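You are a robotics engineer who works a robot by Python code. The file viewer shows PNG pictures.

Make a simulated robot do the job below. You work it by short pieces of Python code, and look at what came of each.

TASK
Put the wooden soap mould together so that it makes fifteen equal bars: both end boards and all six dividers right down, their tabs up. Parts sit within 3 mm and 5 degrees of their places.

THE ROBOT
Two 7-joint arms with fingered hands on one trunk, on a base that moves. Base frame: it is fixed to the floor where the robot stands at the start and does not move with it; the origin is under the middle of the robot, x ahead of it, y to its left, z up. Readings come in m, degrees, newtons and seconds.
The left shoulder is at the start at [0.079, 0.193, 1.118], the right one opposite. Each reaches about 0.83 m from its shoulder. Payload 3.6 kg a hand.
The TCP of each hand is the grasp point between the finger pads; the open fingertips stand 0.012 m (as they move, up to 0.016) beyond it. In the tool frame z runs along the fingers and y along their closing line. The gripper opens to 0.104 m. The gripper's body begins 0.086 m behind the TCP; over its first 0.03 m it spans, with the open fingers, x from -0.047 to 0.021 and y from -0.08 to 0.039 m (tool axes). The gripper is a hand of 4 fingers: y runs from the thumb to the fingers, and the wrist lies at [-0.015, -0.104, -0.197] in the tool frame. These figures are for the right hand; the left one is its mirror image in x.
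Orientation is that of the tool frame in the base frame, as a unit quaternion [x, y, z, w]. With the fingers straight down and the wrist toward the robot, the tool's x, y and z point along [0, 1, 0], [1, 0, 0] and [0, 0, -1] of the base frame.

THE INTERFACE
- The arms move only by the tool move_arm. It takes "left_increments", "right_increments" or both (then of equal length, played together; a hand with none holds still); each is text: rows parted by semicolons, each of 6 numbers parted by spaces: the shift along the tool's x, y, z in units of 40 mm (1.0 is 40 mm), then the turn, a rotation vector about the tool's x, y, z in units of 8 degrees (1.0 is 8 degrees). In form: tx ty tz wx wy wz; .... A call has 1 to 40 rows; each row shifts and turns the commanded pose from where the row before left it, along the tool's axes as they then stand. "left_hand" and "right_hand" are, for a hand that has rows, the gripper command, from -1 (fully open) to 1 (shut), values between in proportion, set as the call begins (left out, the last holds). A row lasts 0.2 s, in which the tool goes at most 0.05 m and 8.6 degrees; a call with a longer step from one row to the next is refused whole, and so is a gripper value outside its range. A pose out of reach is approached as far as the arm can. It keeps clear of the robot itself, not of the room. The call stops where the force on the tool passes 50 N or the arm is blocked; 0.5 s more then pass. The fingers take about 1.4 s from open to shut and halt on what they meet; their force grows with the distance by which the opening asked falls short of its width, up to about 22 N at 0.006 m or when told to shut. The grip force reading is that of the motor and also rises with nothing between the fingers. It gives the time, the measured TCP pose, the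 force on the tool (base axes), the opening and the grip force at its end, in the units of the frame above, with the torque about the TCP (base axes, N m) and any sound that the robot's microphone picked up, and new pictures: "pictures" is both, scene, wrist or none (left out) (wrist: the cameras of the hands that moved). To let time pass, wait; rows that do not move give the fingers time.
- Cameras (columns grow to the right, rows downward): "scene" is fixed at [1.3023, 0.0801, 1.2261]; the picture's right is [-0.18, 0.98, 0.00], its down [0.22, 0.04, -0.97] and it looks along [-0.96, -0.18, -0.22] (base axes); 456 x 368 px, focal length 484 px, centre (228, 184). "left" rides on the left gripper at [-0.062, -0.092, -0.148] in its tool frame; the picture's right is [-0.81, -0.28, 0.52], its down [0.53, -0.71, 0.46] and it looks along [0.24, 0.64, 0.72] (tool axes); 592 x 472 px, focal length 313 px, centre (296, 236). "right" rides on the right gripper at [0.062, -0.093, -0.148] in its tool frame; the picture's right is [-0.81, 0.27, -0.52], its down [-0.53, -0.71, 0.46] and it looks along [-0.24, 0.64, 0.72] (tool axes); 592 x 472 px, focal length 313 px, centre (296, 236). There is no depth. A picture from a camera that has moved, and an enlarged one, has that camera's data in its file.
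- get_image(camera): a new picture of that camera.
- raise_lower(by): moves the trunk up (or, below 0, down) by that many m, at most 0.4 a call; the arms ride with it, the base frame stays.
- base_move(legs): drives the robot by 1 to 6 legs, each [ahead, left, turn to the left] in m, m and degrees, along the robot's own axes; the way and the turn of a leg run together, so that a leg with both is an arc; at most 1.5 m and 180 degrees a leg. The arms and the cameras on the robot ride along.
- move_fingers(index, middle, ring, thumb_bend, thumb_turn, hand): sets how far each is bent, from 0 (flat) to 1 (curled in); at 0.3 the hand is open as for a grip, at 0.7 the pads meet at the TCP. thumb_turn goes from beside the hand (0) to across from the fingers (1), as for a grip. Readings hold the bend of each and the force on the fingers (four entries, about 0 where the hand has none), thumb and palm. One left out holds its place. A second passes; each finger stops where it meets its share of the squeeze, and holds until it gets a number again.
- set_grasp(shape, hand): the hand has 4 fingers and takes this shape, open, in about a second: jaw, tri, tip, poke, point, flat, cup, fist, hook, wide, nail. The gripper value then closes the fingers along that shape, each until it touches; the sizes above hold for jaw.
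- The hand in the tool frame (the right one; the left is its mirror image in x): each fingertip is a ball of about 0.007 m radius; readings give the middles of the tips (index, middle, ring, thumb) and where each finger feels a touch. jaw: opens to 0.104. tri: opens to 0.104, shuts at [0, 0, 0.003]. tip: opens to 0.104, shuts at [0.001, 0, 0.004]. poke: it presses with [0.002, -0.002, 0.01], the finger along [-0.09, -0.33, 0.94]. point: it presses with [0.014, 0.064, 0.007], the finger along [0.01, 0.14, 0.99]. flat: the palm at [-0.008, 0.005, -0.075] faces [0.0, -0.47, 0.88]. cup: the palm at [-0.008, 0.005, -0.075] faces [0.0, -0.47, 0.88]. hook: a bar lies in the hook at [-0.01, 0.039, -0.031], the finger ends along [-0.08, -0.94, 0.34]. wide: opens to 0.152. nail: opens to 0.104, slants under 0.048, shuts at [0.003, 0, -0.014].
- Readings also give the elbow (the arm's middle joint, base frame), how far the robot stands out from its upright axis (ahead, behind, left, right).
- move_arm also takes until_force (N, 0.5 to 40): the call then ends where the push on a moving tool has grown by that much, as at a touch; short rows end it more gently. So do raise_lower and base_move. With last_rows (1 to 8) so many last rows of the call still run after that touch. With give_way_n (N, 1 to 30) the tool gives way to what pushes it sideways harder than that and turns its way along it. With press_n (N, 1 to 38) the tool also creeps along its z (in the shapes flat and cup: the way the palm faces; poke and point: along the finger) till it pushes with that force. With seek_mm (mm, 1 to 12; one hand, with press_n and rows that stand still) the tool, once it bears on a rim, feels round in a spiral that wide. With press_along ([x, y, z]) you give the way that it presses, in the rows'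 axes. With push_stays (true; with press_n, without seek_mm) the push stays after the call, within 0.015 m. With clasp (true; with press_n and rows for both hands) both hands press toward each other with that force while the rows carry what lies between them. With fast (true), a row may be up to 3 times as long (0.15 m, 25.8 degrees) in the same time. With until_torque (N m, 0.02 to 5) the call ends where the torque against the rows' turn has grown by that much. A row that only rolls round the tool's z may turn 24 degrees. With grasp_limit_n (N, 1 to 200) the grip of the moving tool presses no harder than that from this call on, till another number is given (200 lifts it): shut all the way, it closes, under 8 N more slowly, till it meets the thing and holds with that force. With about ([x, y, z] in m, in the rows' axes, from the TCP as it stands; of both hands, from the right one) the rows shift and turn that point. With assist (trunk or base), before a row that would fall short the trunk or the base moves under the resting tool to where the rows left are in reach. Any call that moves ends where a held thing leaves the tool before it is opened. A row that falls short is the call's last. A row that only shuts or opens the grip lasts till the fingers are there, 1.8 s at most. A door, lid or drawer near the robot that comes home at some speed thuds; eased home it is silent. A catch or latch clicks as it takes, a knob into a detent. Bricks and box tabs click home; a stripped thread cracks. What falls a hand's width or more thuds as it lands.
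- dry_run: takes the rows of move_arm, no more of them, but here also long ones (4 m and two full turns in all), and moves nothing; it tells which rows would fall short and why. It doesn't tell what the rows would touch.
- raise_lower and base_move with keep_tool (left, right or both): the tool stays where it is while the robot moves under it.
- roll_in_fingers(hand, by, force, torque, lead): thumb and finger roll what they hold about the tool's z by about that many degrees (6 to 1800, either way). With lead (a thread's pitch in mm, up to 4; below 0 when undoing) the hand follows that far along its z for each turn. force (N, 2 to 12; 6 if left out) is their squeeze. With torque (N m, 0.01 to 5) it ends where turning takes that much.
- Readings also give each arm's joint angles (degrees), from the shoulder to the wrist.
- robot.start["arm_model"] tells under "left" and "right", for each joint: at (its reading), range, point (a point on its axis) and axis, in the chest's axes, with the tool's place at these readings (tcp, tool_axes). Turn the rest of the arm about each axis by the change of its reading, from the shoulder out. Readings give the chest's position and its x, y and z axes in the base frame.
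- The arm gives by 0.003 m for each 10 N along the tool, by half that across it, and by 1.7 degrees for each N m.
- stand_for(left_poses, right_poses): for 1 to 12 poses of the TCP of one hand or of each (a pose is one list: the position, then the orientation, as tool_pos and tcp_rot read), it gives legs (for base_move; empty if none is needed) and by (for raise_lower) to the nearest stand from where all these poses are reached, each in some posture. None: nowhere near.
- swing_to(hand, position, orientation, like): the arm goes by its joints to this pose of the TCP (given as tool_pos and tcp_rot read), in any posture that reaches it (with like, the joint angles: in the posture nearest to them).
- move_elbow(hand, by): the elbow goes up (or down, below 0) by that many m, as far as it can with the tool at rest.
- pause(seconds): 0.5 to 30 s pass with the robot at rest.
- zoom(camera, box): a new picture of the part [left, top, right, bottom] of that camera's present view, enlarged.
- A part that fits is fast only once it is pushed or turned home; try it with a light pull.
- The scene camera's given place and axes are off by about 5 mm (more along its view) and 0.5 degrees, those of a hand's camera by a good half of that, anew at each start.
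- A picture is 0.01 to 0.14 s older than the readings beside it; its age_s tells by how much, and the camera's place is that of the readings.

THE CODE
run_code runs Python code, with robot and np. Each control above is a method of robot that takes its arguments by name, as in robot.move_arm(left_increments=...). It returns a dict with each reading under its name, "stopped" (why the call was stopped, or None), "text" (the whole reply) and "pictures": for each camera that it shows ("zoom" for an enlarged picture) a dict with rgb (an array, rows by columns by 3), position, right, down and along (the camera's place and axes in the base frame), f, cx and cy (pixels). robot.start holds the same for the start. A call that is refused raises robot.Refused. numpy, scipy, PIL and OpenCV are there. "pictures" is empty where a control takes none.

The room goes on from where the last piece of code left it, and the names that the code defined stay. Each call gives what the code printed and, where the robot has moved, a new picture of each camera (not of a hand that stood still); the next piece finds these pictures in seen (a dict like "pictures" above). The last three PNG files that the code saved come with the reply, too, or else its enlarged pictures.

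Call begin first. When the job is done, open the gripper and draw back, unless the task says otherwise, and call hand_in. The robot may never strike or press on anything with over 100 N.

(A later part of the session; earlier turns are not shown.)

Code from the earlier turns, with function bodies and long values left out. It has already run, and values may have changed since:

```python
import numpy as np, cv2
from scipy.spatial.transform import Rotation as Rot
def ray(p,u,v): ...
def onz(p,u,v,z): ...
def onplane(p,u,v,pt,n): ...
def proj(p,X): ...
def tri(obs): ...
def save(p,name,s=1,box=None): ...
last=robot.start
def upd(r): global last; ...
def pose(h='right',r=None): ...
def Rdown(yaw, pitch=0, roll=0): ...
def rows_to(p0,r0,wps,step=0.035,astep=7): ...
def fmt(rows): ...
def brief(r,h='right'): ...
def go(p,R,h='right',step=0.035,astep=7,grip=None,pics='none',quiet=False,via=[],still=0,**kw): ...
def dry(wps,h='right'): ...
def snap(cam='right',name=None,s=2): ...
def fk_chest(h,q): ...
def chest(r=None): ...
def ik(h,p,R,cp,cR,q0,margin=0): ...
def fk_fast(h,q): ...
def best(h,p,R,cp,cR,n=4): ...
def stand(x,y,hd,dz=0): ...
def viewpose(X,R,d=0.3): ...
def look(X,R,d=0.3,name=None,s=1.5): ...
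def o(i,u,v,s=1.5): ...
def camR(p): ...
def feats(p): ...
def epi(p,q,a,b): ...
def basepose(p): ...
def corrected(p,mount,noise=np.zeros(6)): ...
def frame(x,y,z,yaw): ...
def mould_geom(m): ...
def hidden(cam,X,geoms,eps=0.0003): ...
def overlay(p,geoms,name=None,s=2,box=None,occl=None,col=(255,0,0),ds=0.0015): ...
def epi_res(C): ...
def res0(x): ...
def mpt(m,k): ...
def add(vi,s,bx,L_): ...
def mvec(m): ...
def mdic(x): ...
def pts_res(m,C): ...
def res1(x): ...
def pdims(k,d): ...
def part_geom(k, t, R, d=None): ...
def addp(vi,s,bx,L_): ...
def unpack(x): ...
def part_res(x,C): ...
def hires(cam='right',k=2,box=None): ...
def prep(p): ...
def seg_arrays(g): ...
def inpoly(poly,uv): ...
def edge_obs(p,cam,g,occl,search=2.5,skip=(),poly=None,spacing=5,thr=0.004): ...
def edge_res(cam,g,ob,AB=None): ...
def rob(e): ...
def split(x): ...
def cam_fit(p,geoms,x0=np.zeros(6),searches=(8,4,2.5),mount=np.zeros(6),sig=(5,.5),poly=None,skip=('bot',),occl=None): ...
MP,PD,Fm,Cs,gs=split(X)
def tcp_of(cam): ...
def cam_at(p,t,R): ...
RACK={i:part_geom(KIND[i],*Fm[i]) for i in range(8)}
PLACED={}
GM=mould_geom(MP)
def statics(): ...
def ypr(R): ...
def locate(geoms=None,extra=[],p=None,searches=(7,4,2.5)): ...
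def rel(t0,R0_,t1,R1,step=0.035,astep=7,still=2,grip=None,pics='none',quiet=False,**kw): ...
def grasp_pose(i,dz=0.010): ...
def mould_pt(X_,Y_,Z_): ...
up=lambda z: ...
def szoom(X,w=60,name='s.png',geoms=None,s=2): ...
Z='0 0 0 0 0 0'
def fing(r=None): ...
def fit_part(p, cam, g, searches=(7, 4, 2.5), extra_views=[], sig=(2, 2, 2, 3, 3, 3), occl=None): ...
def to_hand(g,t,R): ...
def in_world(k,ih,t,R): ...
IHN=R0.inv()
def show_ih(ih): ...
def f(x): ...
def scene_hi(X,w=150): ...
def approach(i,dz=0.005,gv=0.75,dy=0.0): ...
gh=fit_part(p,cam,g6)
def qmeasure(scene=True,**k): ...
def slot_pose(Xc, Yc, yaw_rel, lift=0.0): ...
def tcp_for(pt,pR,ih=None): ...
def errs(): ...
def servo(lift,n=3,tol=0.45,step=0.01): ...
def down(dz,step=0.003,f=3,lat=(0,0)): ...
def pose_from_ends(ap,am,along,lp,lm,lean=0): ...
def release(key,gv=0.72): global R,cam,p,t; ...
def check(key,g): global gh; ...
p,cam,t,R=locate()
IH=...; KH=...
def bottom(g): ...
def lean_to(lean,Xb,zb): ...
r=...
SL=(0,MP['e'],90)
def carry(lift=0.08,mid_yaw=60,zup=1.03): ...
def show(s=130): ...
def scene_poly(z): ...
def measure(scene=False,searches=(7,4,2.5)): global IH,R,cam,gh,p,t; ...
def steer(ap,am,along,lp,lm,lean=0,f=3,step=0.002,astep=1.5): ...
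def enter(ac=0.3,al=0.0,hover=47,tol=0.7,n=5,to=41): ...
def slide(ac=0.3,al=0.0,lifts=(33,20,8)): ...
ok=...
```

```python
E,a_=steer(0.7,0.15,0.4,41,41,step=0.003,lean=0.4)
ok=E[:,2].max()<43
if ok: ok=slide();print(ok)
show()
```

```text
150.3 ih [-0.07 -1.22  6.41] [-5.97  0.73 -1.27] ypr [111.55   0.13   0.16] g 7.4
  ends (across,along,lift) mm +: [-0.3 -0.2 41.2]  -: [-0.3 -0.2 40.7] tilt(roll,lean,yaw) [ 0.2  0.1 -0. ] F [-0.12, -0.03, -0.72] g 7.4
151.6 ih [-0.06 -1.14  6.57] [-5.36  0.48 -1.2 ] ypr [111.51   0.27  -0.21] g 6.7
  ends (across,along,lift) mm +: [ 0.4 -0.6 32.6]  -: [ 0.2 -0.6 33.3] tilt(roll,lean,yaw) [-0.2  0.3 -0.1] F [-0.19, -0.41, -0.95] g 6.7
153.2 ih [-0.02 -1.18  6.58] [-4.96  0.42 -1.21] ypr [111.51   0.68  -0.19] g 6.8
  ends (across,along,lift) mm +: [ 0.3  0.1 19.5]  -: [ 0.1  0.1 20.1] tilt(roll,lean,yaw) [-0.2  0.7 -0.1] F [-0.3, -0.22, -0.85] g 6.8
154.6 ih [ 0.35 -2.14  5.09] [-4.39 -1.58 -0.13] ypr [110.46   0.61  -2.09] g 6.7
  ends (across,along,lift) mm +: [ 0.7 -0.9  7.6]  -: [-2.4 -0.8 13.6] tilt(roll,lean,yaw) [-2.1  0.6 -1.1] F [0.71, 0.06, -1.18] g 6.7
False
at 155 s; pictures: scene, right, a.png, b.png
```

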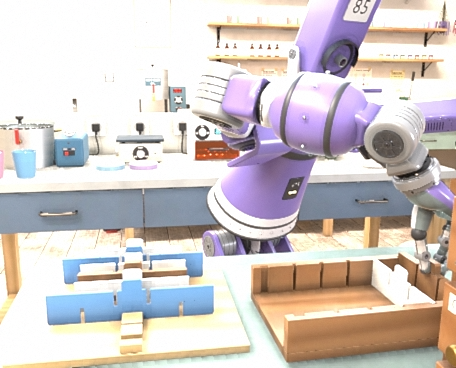

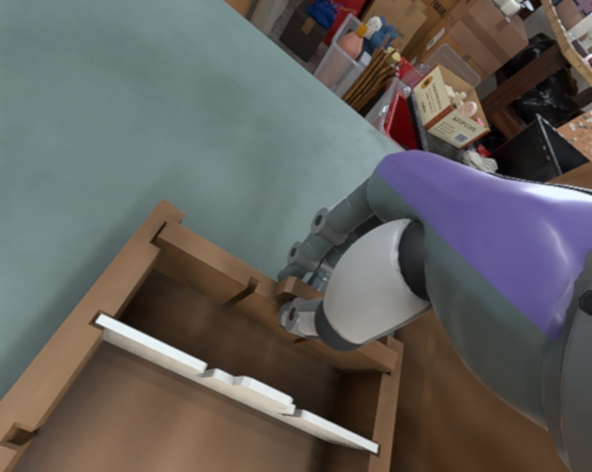

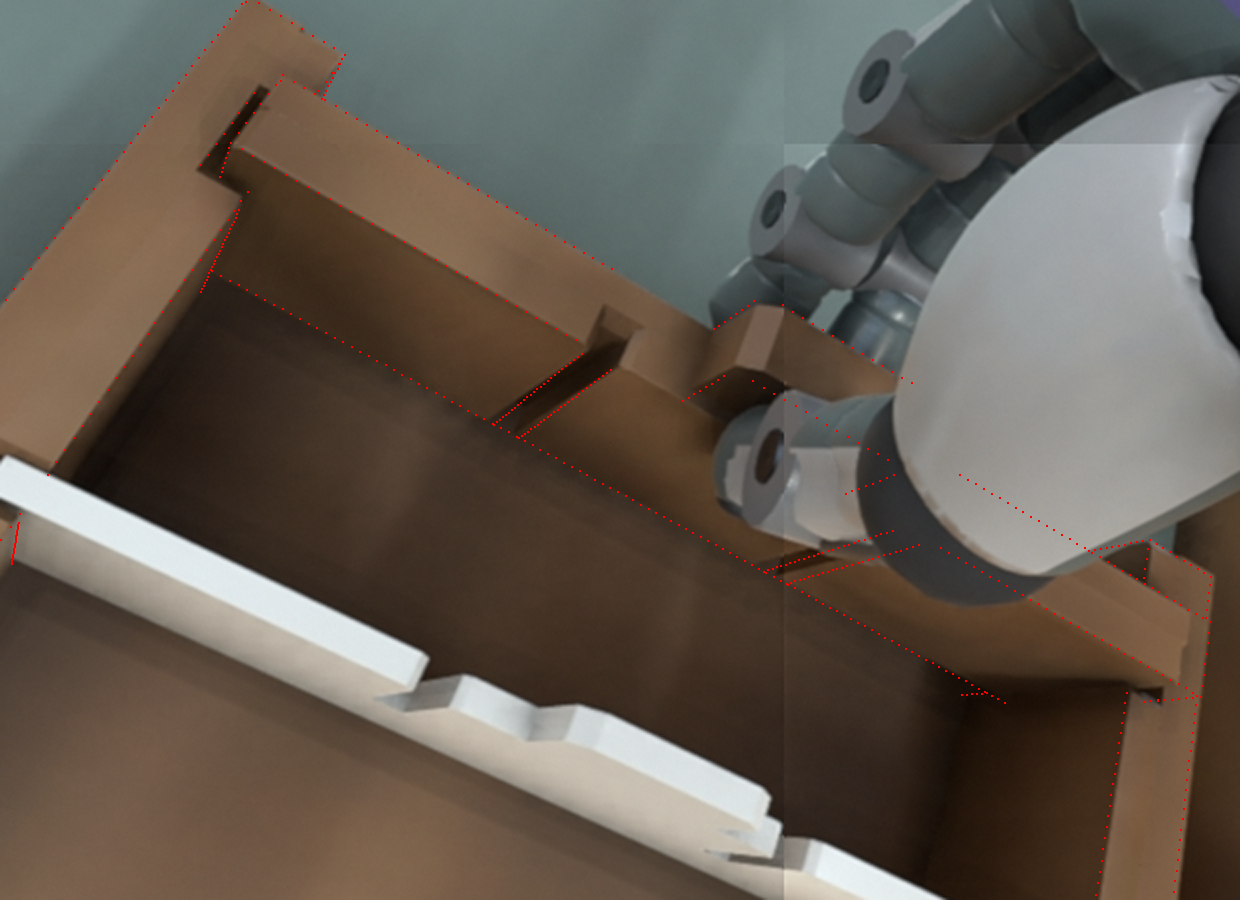

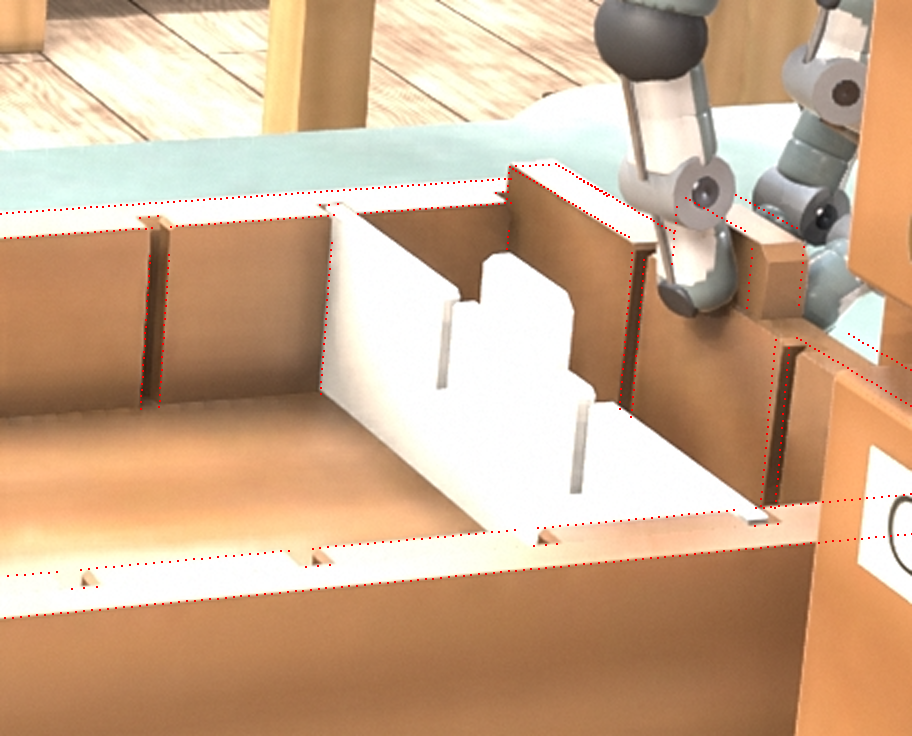

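```python
IH=(np.array([-0.02,-1.18,6.58])*1e-3,Rot.from_rotvec([-4.96,0.42,-1.21],degrees=True)*IHN)
qmeasure(searches=(4,3,2.5));E,a_=errs()
def seat(dz):
    r=rel(t,R,t-up(dz),R,step=0.002,still=2,quiet=True,until_force=3)
    print((r['stopped'] or 'no stop')[:80]);qmeasure(searches=(5,3,2.5));return errs()
E,a_=seat(E[:,2].mean()*1e-3+0.002)
show()
```

```text
154.6 ih [-0.05 -1.18  6.81] [-4.22  0.49 -1.19] ypr [111.44   0.79   0.02] g 6.7
  ends (across,along,lift) mm +: [0.1 0.4 8.8]  -: [-0.3  0.4  8.7] tilt(roll,lean,yaw) [ 0.   0.8 -0.1] F [0.71, 0.06, -1.18] g 6.7
stopped in row 6 (right hand): the force on the tool changed by as much as was a
156.3 ih [-0.07 -1.31  7.01] [-4.37 -0.17 -1.01] ypr [111.28   0.62  -0.6 ] g 6.7
  ends (across,along,lift) mm +: [ 0.3 -0.4  0.4]  -: [-0.5 -0.4  2.1] tilt(roll,lean,yaw) [-0.6  0.6 -0.3] F None g 6.7
at 156 s; pictures: scene, right, a.png, b.png
```

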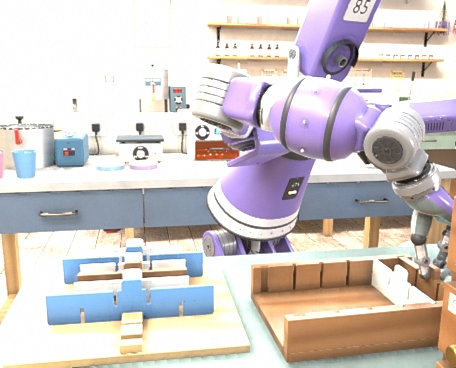

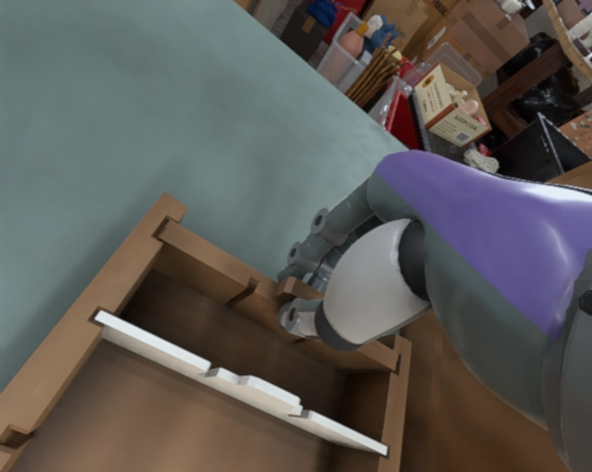

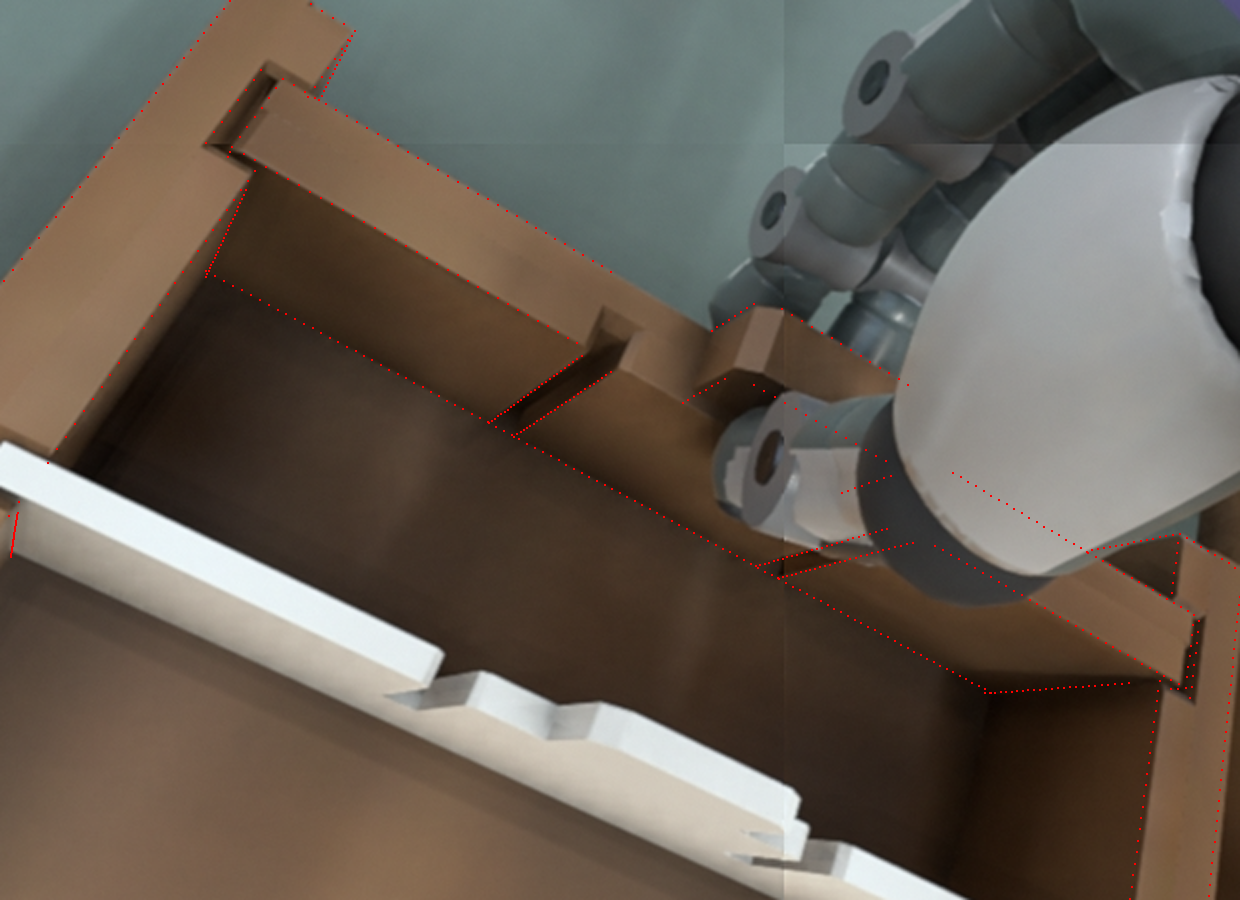

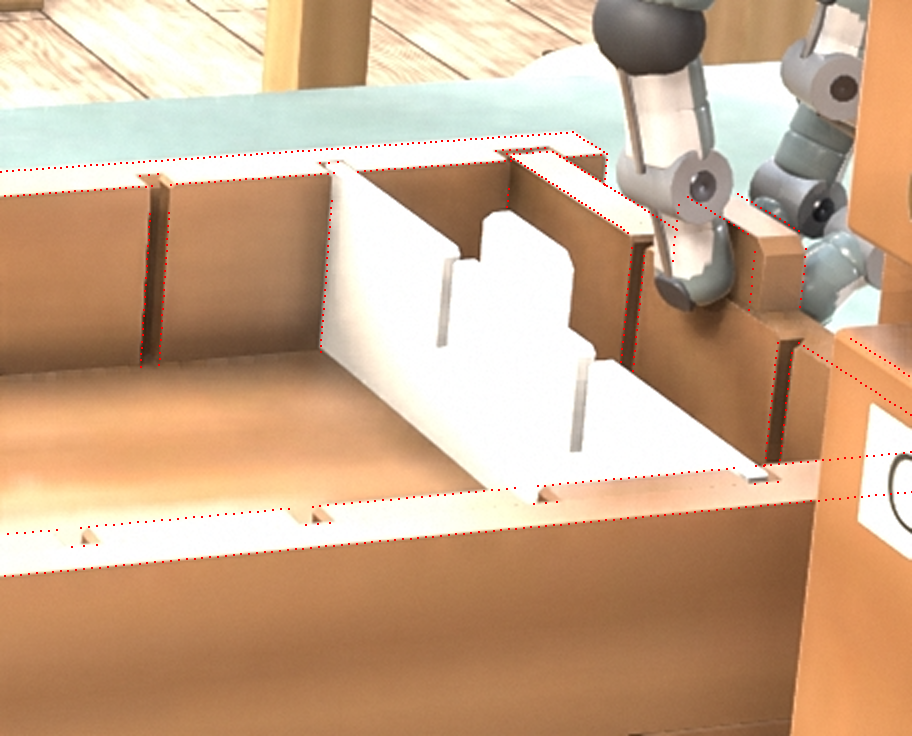

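```python
def check(key,g):
    global gh
    zs=scene_hi(g['t']+up(-.01),170)
    gh=fit_part(p,cam,g,searches=(5,3,2.5),extra_views=[(zs,zs,scene_poly(zs))]);PLACED[key]=gh;errs()
release('e+',gv=0.62)
overlay(cam,statics(),'a.png',1)
g3=RACK[3];gR=Rdown(19.6)
ps=g3['t']+g3['R']@[-0.003,-0.104,-0.007]
mid=(mould_pt(0.0,-0.10,0.10),Rdown(60))
d=dry([(pose()[0]+up(.03),pose()[1]),mid,(ps+up(.09),gR),(ps,gR),(ps+g3['R']@[0,0.045,0],gR)])
if 'every row' in d['text']:
    go(ps+up(.09),gR,via=[(pose()[0]+up(.03),pose()[1]),mid],grip=1,still=3)
    go(ps+up(.035),gR,still=3)
    p,cam,t,R=locate();print('err',g3['R'].T@(t-ps)*1000);fing()
    overlay(cam,statics(),'b.png',1)
```

```text
t 158.1 right p [0.5721 0.2633 0.9463] ypr [110.15   4.98  -0.51] F [-0.3, 0.1, 0.3] M [-0.02, 0.0, -0.04] w 0.0176 g 0.1 stop None
   tips [[0.0085, 0.0163, 0.0042], [-0.0086, 0.017, 0.0043], [-0.0252, -0.0071, -0.0558], [0.0001, -0.0174, 0.0026]] ff [0.1, 0.1, 0.0, 0.1, 0.0, 0.1] {}
t 159.8 right p [0.5715 0.2634 0.977 ] ypr [110.15   4.98  -0.51] F [-1.5, 0.1, 0.4] M [0.0, 0.05, 0.0] w 0.0176 g 0.0 stop None
   mean F None
located [0.5712 0.2625 1.0077] [110.29   5.01  -0.35] shift [ 0.92  0.02  0.95  0.05 -0.09  0.  ]
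  part fit [-0.48 -0.17 -1.04  0.7  -0.73  0.29] n 325 med 0.14 sd [0.07 0.1  0.19 0.17 0.1  0.06]
  ends (across,along,lift) mm +: [ 0.  -0.1  0.4]  -: [-0.  -0.1  0.1] tilt(roll,lean,yaw) [ 0.1 -0.1 -0. ] F [0.39, -0.23, 0.08] g 0.0
every row is in reach
right fingertips at the last pose, as now bent (base frame): [[0.667, -0.23, 0.924], [0.673, -0.247, 0.925], [0.656, -0.271, 0.985], [0.637, -0.251, 0.926]]
t 165.6 right p [ 0.6673 -0.2867  1.0177] ypr [19.63  0.33  0.47] F [-0.2, -0.1, 0.0] M [-0.01, -0.02, 0.0] w 0.0 g 7.0 stop None
t 166.7 right p [ 0.6681 -0.2889  0.9694] ypr [19.7  -0.13 -0.19] F [-0.1, -0.4, -0.4] M [0.01, -0.01, 0.02] w 0.0 g 7.2 stop None
located [ 0.6683 -0.2884  0.9678] [19.66 -0.26 -0.19] shift [-0.76  0.39 -0.8   0.13  0.07  0.01]
err [ 1.0024 -0.8607 37.5425]
   tips [[0.0085, 0.0031, 0.0044], [-0.009, 0.0027, 0.0022], [-0.0251, -0.004, -0.0663], [-0.0006, -0.0048, 0.0019]] ff [0.0, 0.0, 0.0, 0.0, 0.0, 0.0] {}
at 167 s; pictures: scene, right, a.png, b.png
```

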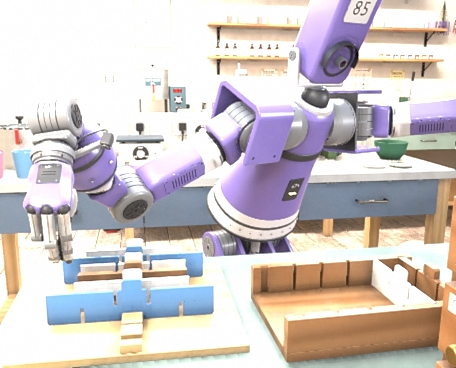

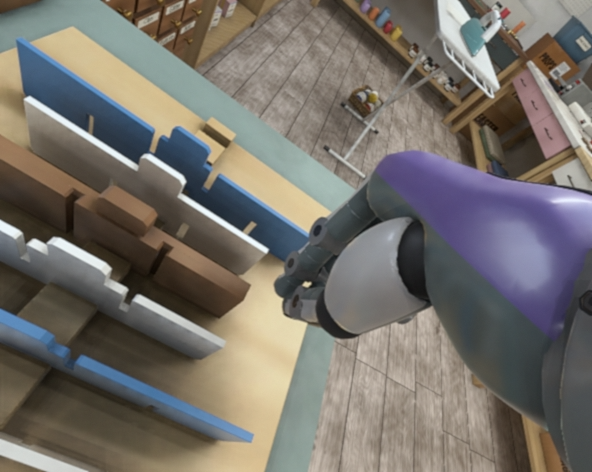

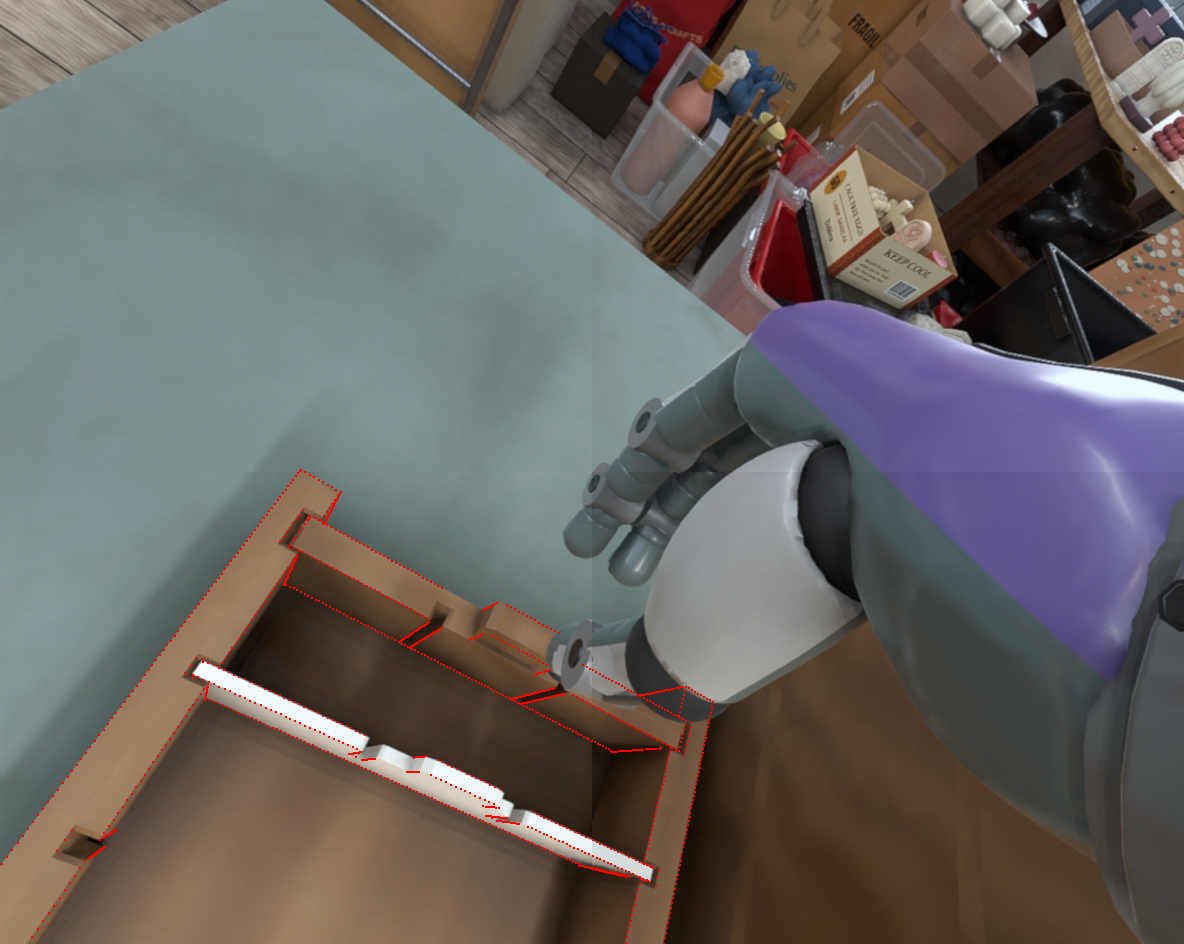

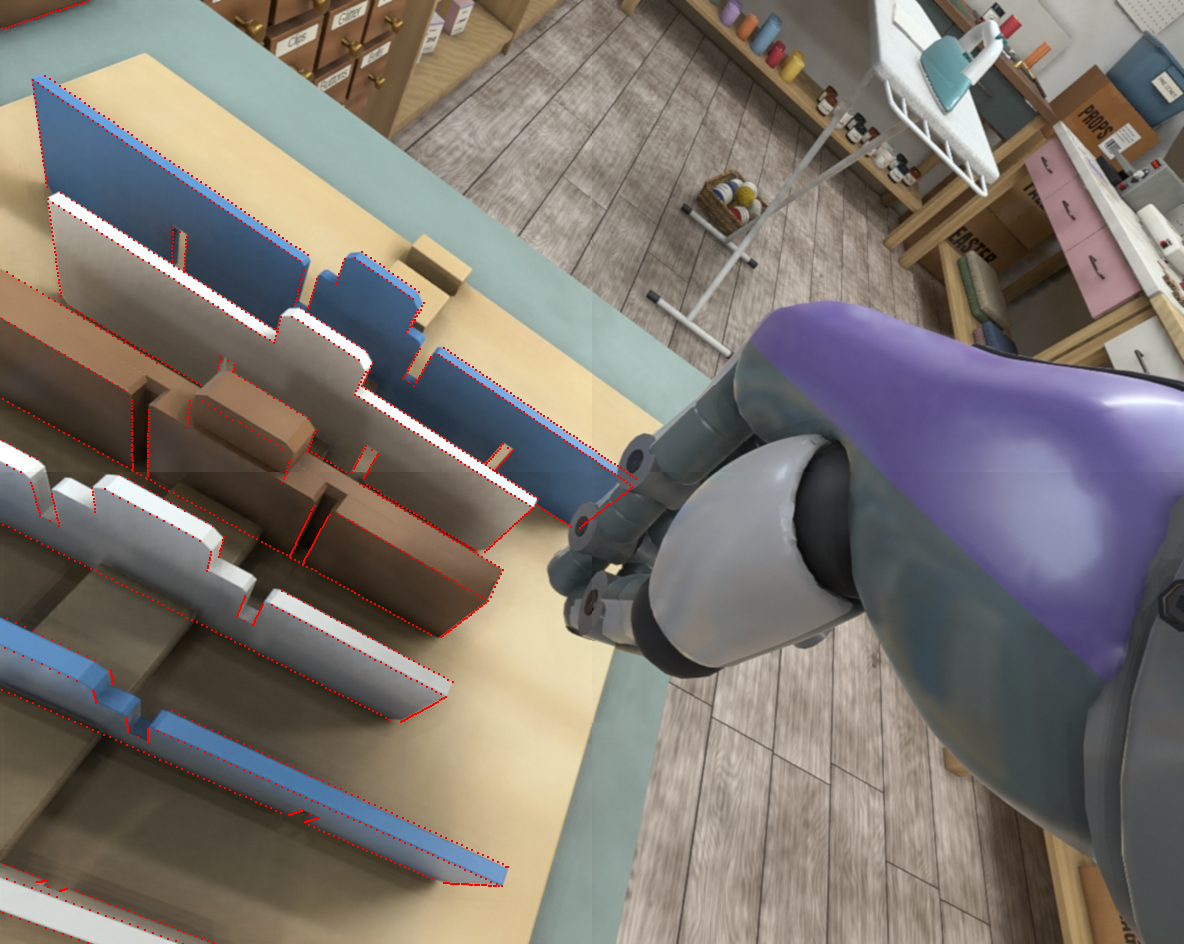

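```python
r=rel(t,R,ps,gR,step=0.006,still=2,until_force=3)
p,cam,t,R=locate();print('err',g3['R'].T@(t-ps)*1000)
if not r['stopped']:
    r=rel(t,R,ps+g3['R']@[0,0.043,0],gR,step=0.003,still=2,until_force=4);fing()
    g3o=RACK.pop(3)
    p,cam,t,R=locate(extra=[g3o]);print('moved',g3['R'].T@(t-ps)*1000)
    sh=(g3['R'].T@(t-ps))[1]-0.0065
    g3n=dict(g3o);g3n['t']=g3o['t']+g3o['R']@[0,sh,0]
    g3n=fit_part(p,cam,g3n,searches=(10,6,4,2.5));RACK[3]=g3n
    print(g3o['R'].T@(g3n['t']-g3o['t']),Rot.from_matrix(g3n['R']).as_euler('ZYX',degrees=True))
overlay(cam,statics(),'a.png',1)
```

```text
t 168.8 right p [ 0.6676 -0.2884  0.9272] ypr [19.7  -0.13 -0.19] F [-0.3, -0.7, 0.2] M [0.03, -0.04, 0.0] w 0.0 g 6.5 stop None
   mean F [0.11, 0.71, -0.32]
located [ 0.6674 -0.2874  0.9284] [19.66 -0.29 -0.18] shift [-0.84  0.81 -0.09  0.11  0.13  0.07]
err [ 0.5019  0.3611 -1.8712]
t 172.4 right p [ 0.6538 -0.2487  0.9302] ypr [19.54  0.07  0.09] F [-0.6, -0.7, -0.2] M [0.03, 0.01, -0.04] w 0.0 g 7.4 stop None
   mean F [-0.23, -0.44, -0.08]
   tips [[0.0085, 0.0031, 0.0044], [-0.009, 0.0027, 0.0022], [-0.0251, -0.004, -0.0663], [-0.0006, -0.0048, 0.0019]] ff [0.1, 0.0, 0.1, 0.0, 0.0, 0.1] {}
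located [ 0.6539 -0.2485  0.9302] [19.64  0.08  0.1 ] shift [-0.05  0.03  0.23  0.08 -0.01 -0.01]
moved [ 0.7954 41.5817 -0.0321]
  part fit [-0.47  2.21  0.14 -0.09 -0.1   0.4 ] n 382 med 0.16 sd [0.08 0.06 0.11 0.1  0.09 0.07]
[-0.0005  0.0373  0.0001] [19.9822 -0.1017 -0.0933]
at 172 s; pictures: scene, right, a.png
```

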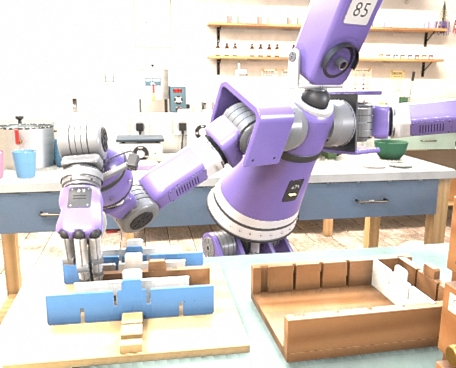

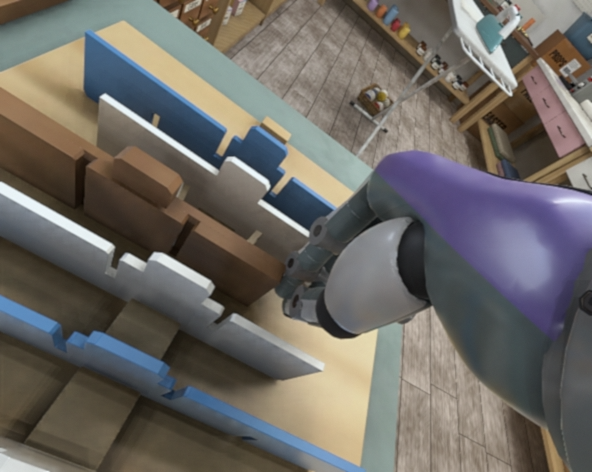

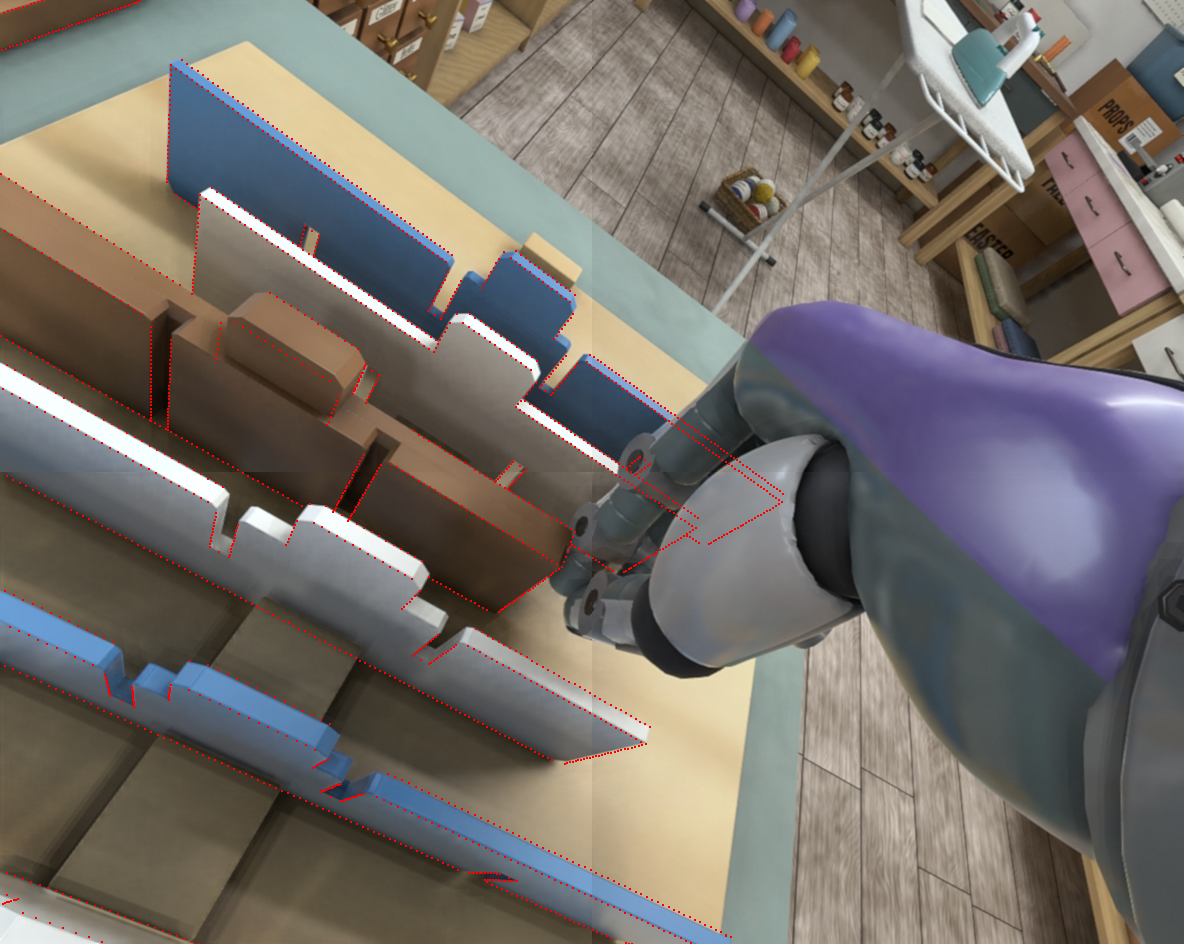

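```python
rel(t,R,t+g3['R']@[0,-0.006,0],R,step=0.004,still=0,quiet=True)
rel(t,R,t+up(.06),R,step=0.012,still=2)
def pick(i,dz,gv,lim=7):
    global p,cam,t,R,KH,IH,gh
    p,cam,t,R=approach(i,dz,gv)
    if last['stopped'] or max(last['right_finger forces'])>0.6: return False
    r=upd(robot.move_arm(right_increments=';'.join([Z]*6),right_hand=1,grasp_limit_n=lim,pictures='none'));brief(r);fing()
    g=RACK.pop(i);KH=g['kind'];IH=to_hand(g,t,R);qmeasure(False,searches=(10,6,4,2.5))
    r=rel(t,R,t+up(.018),R,step=0.004,still=2,until_force=5);qmeasure(searches=(14,8,4,2.5))
    r=upd(robot.pause(seconds=1.5));qmeasure(searches=(14,8,4,2.5));fing()
    return True
ok=pick(3,0.0068,0.64);print(ok)
overlay(cam,[gh],'a.png',2,(200,400,820,850))
```

```text
t 174.9 right p [ 0.6562 -0.2539  0.9896] ypr [19.54  0.13  0.19] F [-0.2, 0.1, 0.6] M [0.0, 0.0, -0.05] w 0.0 g 7.2 stop None
   mean F [-0.67, -0.37, 0.31]
located [ 0.6227 -0.1555  0.9759] [20.11  0.11 -0.05] shift [-0.85 -0.31  0.17 -0.03  0.04  0.04]
located [ 0.6222 -0.1535  0.9729] [20.09  0.12 -0.04] shift [-0.43  0.1   0.17 -0.12  0.03 -0.01]
err mm [  0.0558   0.3078 -28.69  ] [[0.0088, 0.0157, 0.004], [-0.0096, 0.016, 0.0048], [-0.0248, -0.0078, -0.0562], [-0.0001, -0.0163, 0.0029]]
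t 180.0 right p [ 0.6214 -0.154   0.9435] ypr [19.54  0.07  0.09] F [-0.1, -0.3, 0.2] M [0.02, -0.01, -0.01] w 0.0192 g 0.1 stop None
   mean F [-0.02, 0.03, -0.32]
[0.0, 0.0, 0.0, 0.0, 0.0, 0.0]
located [ 0.6205 -0.1537  0.9445] [19.63  0.09 -0.  ] shift [-0.71  0.58  0.37 -0.01 -0.   -0.09]
err mm [ 0.5256 -1.3928 -0.3112]
t 182.0 right p [ 0.6215 -0.154   0.9434] ypr [19.54  0.07  0.09] F [0.7, -0.2, 0.1] M [-0.03, -0.01, -0.02] w 0.0077 g 6.6 stop None
   tips [[0.0086, 0.0103, 0.0034], [-0.0074, 0.0101, 0.0043], [-0.025, -0.0062, -0.0638], [0.0001, -0.0111, 0.0021]] ff [3.1, 2.9, 0.0, 0.0, 6.2, 0.0] {'right_touch': [[0.0091, 0.0055, 0.004], [-0.0079, 0.0048, 0.0043], None, [0.0003, -0.0062, 0.0034]]}
182.0 ih [-0.79 -0.52  6.99] [-2.87 -0.11 -0.48] ypr [20.11 -2.76 -0.11] g 6.6
t 183.6 right p [ 0.6208 -0.1539  0.9617] ypr [19.54 -0.09  0.07] F [-0.5, -0.3, -0.8] M [-0.01, -0.01, 0.01] w 0.0077 g 7.4 stop None
   mean F [0.26, -0.18, -0.36]
183.6 ih [-0.84 -0.59  6.89] [-2.8  -0.28 -0.6 ] ypr [20.23 -2.74 -0.29] g 7.4
185.1 ih [-0.84 -0.59  6.91] [-2.8  -0.28 -0.6 ] ypr [20.23 -2.71 -0.3 ] g 7.3
   tips [[0.0086, 0.0103, 0.0034], [-0.0074, 0.0101, 0.0043], [-0.0245, -0.0051, -0.065], [0.0001, -0.0111, 0.0021]] ff [3.1, 3.0, 0.0, 0.0, 6.3, 0.0] {'right_touch': [[0.0095, 0.0052, 0.0031], [-0.0079, 0.0047, 0.0038], None, [0.0004, -0.0061, 0.003]]}
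True
at 185 s; pictures: scene, right, a.png
```

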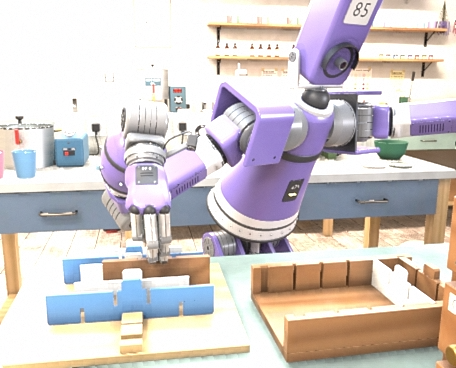

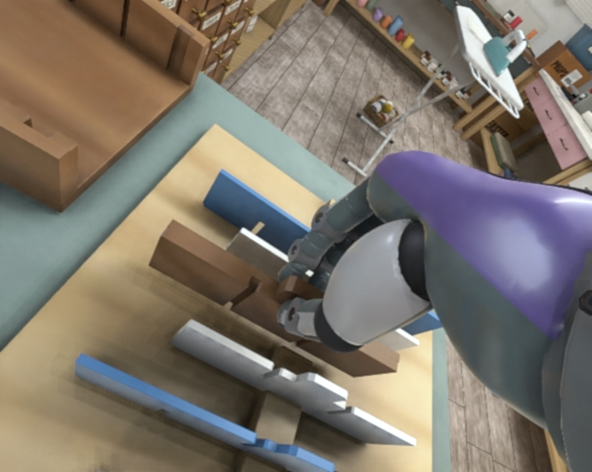

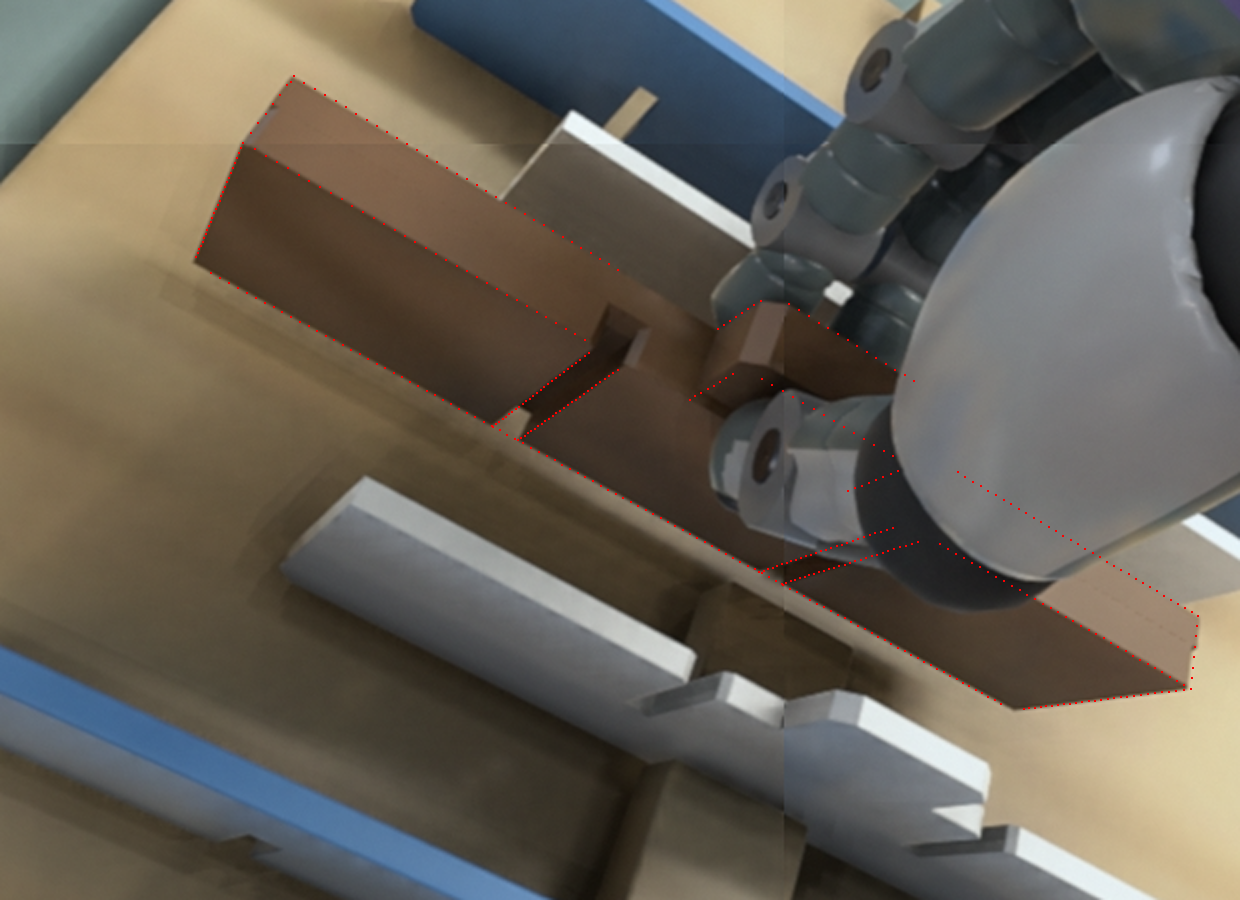

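```python
SL=(0,-MP['e'],-90)
print(last['right_joint angles'])
if carry(mid_yaw=10):
    servo(0.056,1);show()
```

```text
[7.2, 53.8, 66.3, 117.9, 60.1, -98.6, 12.5]
every row is in reach
right fingertips at the last pose, as now bent (base frame): [[0.673, 0.033, 0.944], [0.657, 0.027, 0.944], [0.636, 0.032, 1.013], [0.657, 0.05, 0.947]]
t 186.7 right p [ 0.621  -0.1556  1.0315] ypr [19.54  0.07  0.09] F [0.4, 0.1, -0.2] M [-0.01, -0.01, 0.02] w 0.0077 g 7.1 stop None
t 192.8 right p [0.6612 0.0403 1.0249] ypr [-68.78   2.82   0.53] F [1.0, 0.2, -0.6] M [0.0, 0.02, 0.04] w 0.0067 g 6.9 stop None
[-11.5, 129.3, 38.9, 86.2, 93.7, -105.0, 133.0] [0.4698, -0.1303, 1.2545]
   tips [[0.0086, 0.0103, 0.0034], [-0.009, 0.0099, 0.0039], [-0.026, -0.0044, -0.0663], [0.0004, -0.0108, 0.0029]] ff [2.9, 2.6, 0.1, 0.1, 5.8, 0.1] {'right_touch': [[0.0093, 0.004, 0.0037], [-0.0087, 0.005, 0.0034], None, [0.001, -0.006, 0.0035]]}
192.8 ih [-0.88 -1.05  7.19] [-1.61  0.53 -0.41] ypr [-68.29   1.32   1.07] g 6.9
  ends (across,along,lift) mm +: [-3.   1.  80.3]  -: [-2.7  1.1 77.2] tilt(roll,lean,yaw) [1.1 1.3 0.1] F [-0.07, 0.08, -1.02] g 6.9
194.5 ih [-0.88 -1.12  7.11] [-1.54  0.68 -0.44] ypr [-68.25   0.14  -0.12] g 6.8
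  ends (across,along,lift) mm +: [ 0.1 -0.4 56.3]  -: [ 0.6 -0.4 56.6] tilt(roll,lean,yaw) [-0.1  0.1  0.2] F [0.06, 0.23, -0.57] g 6.8
at 195 s; pictures: scene, right, a.png, b.png
```

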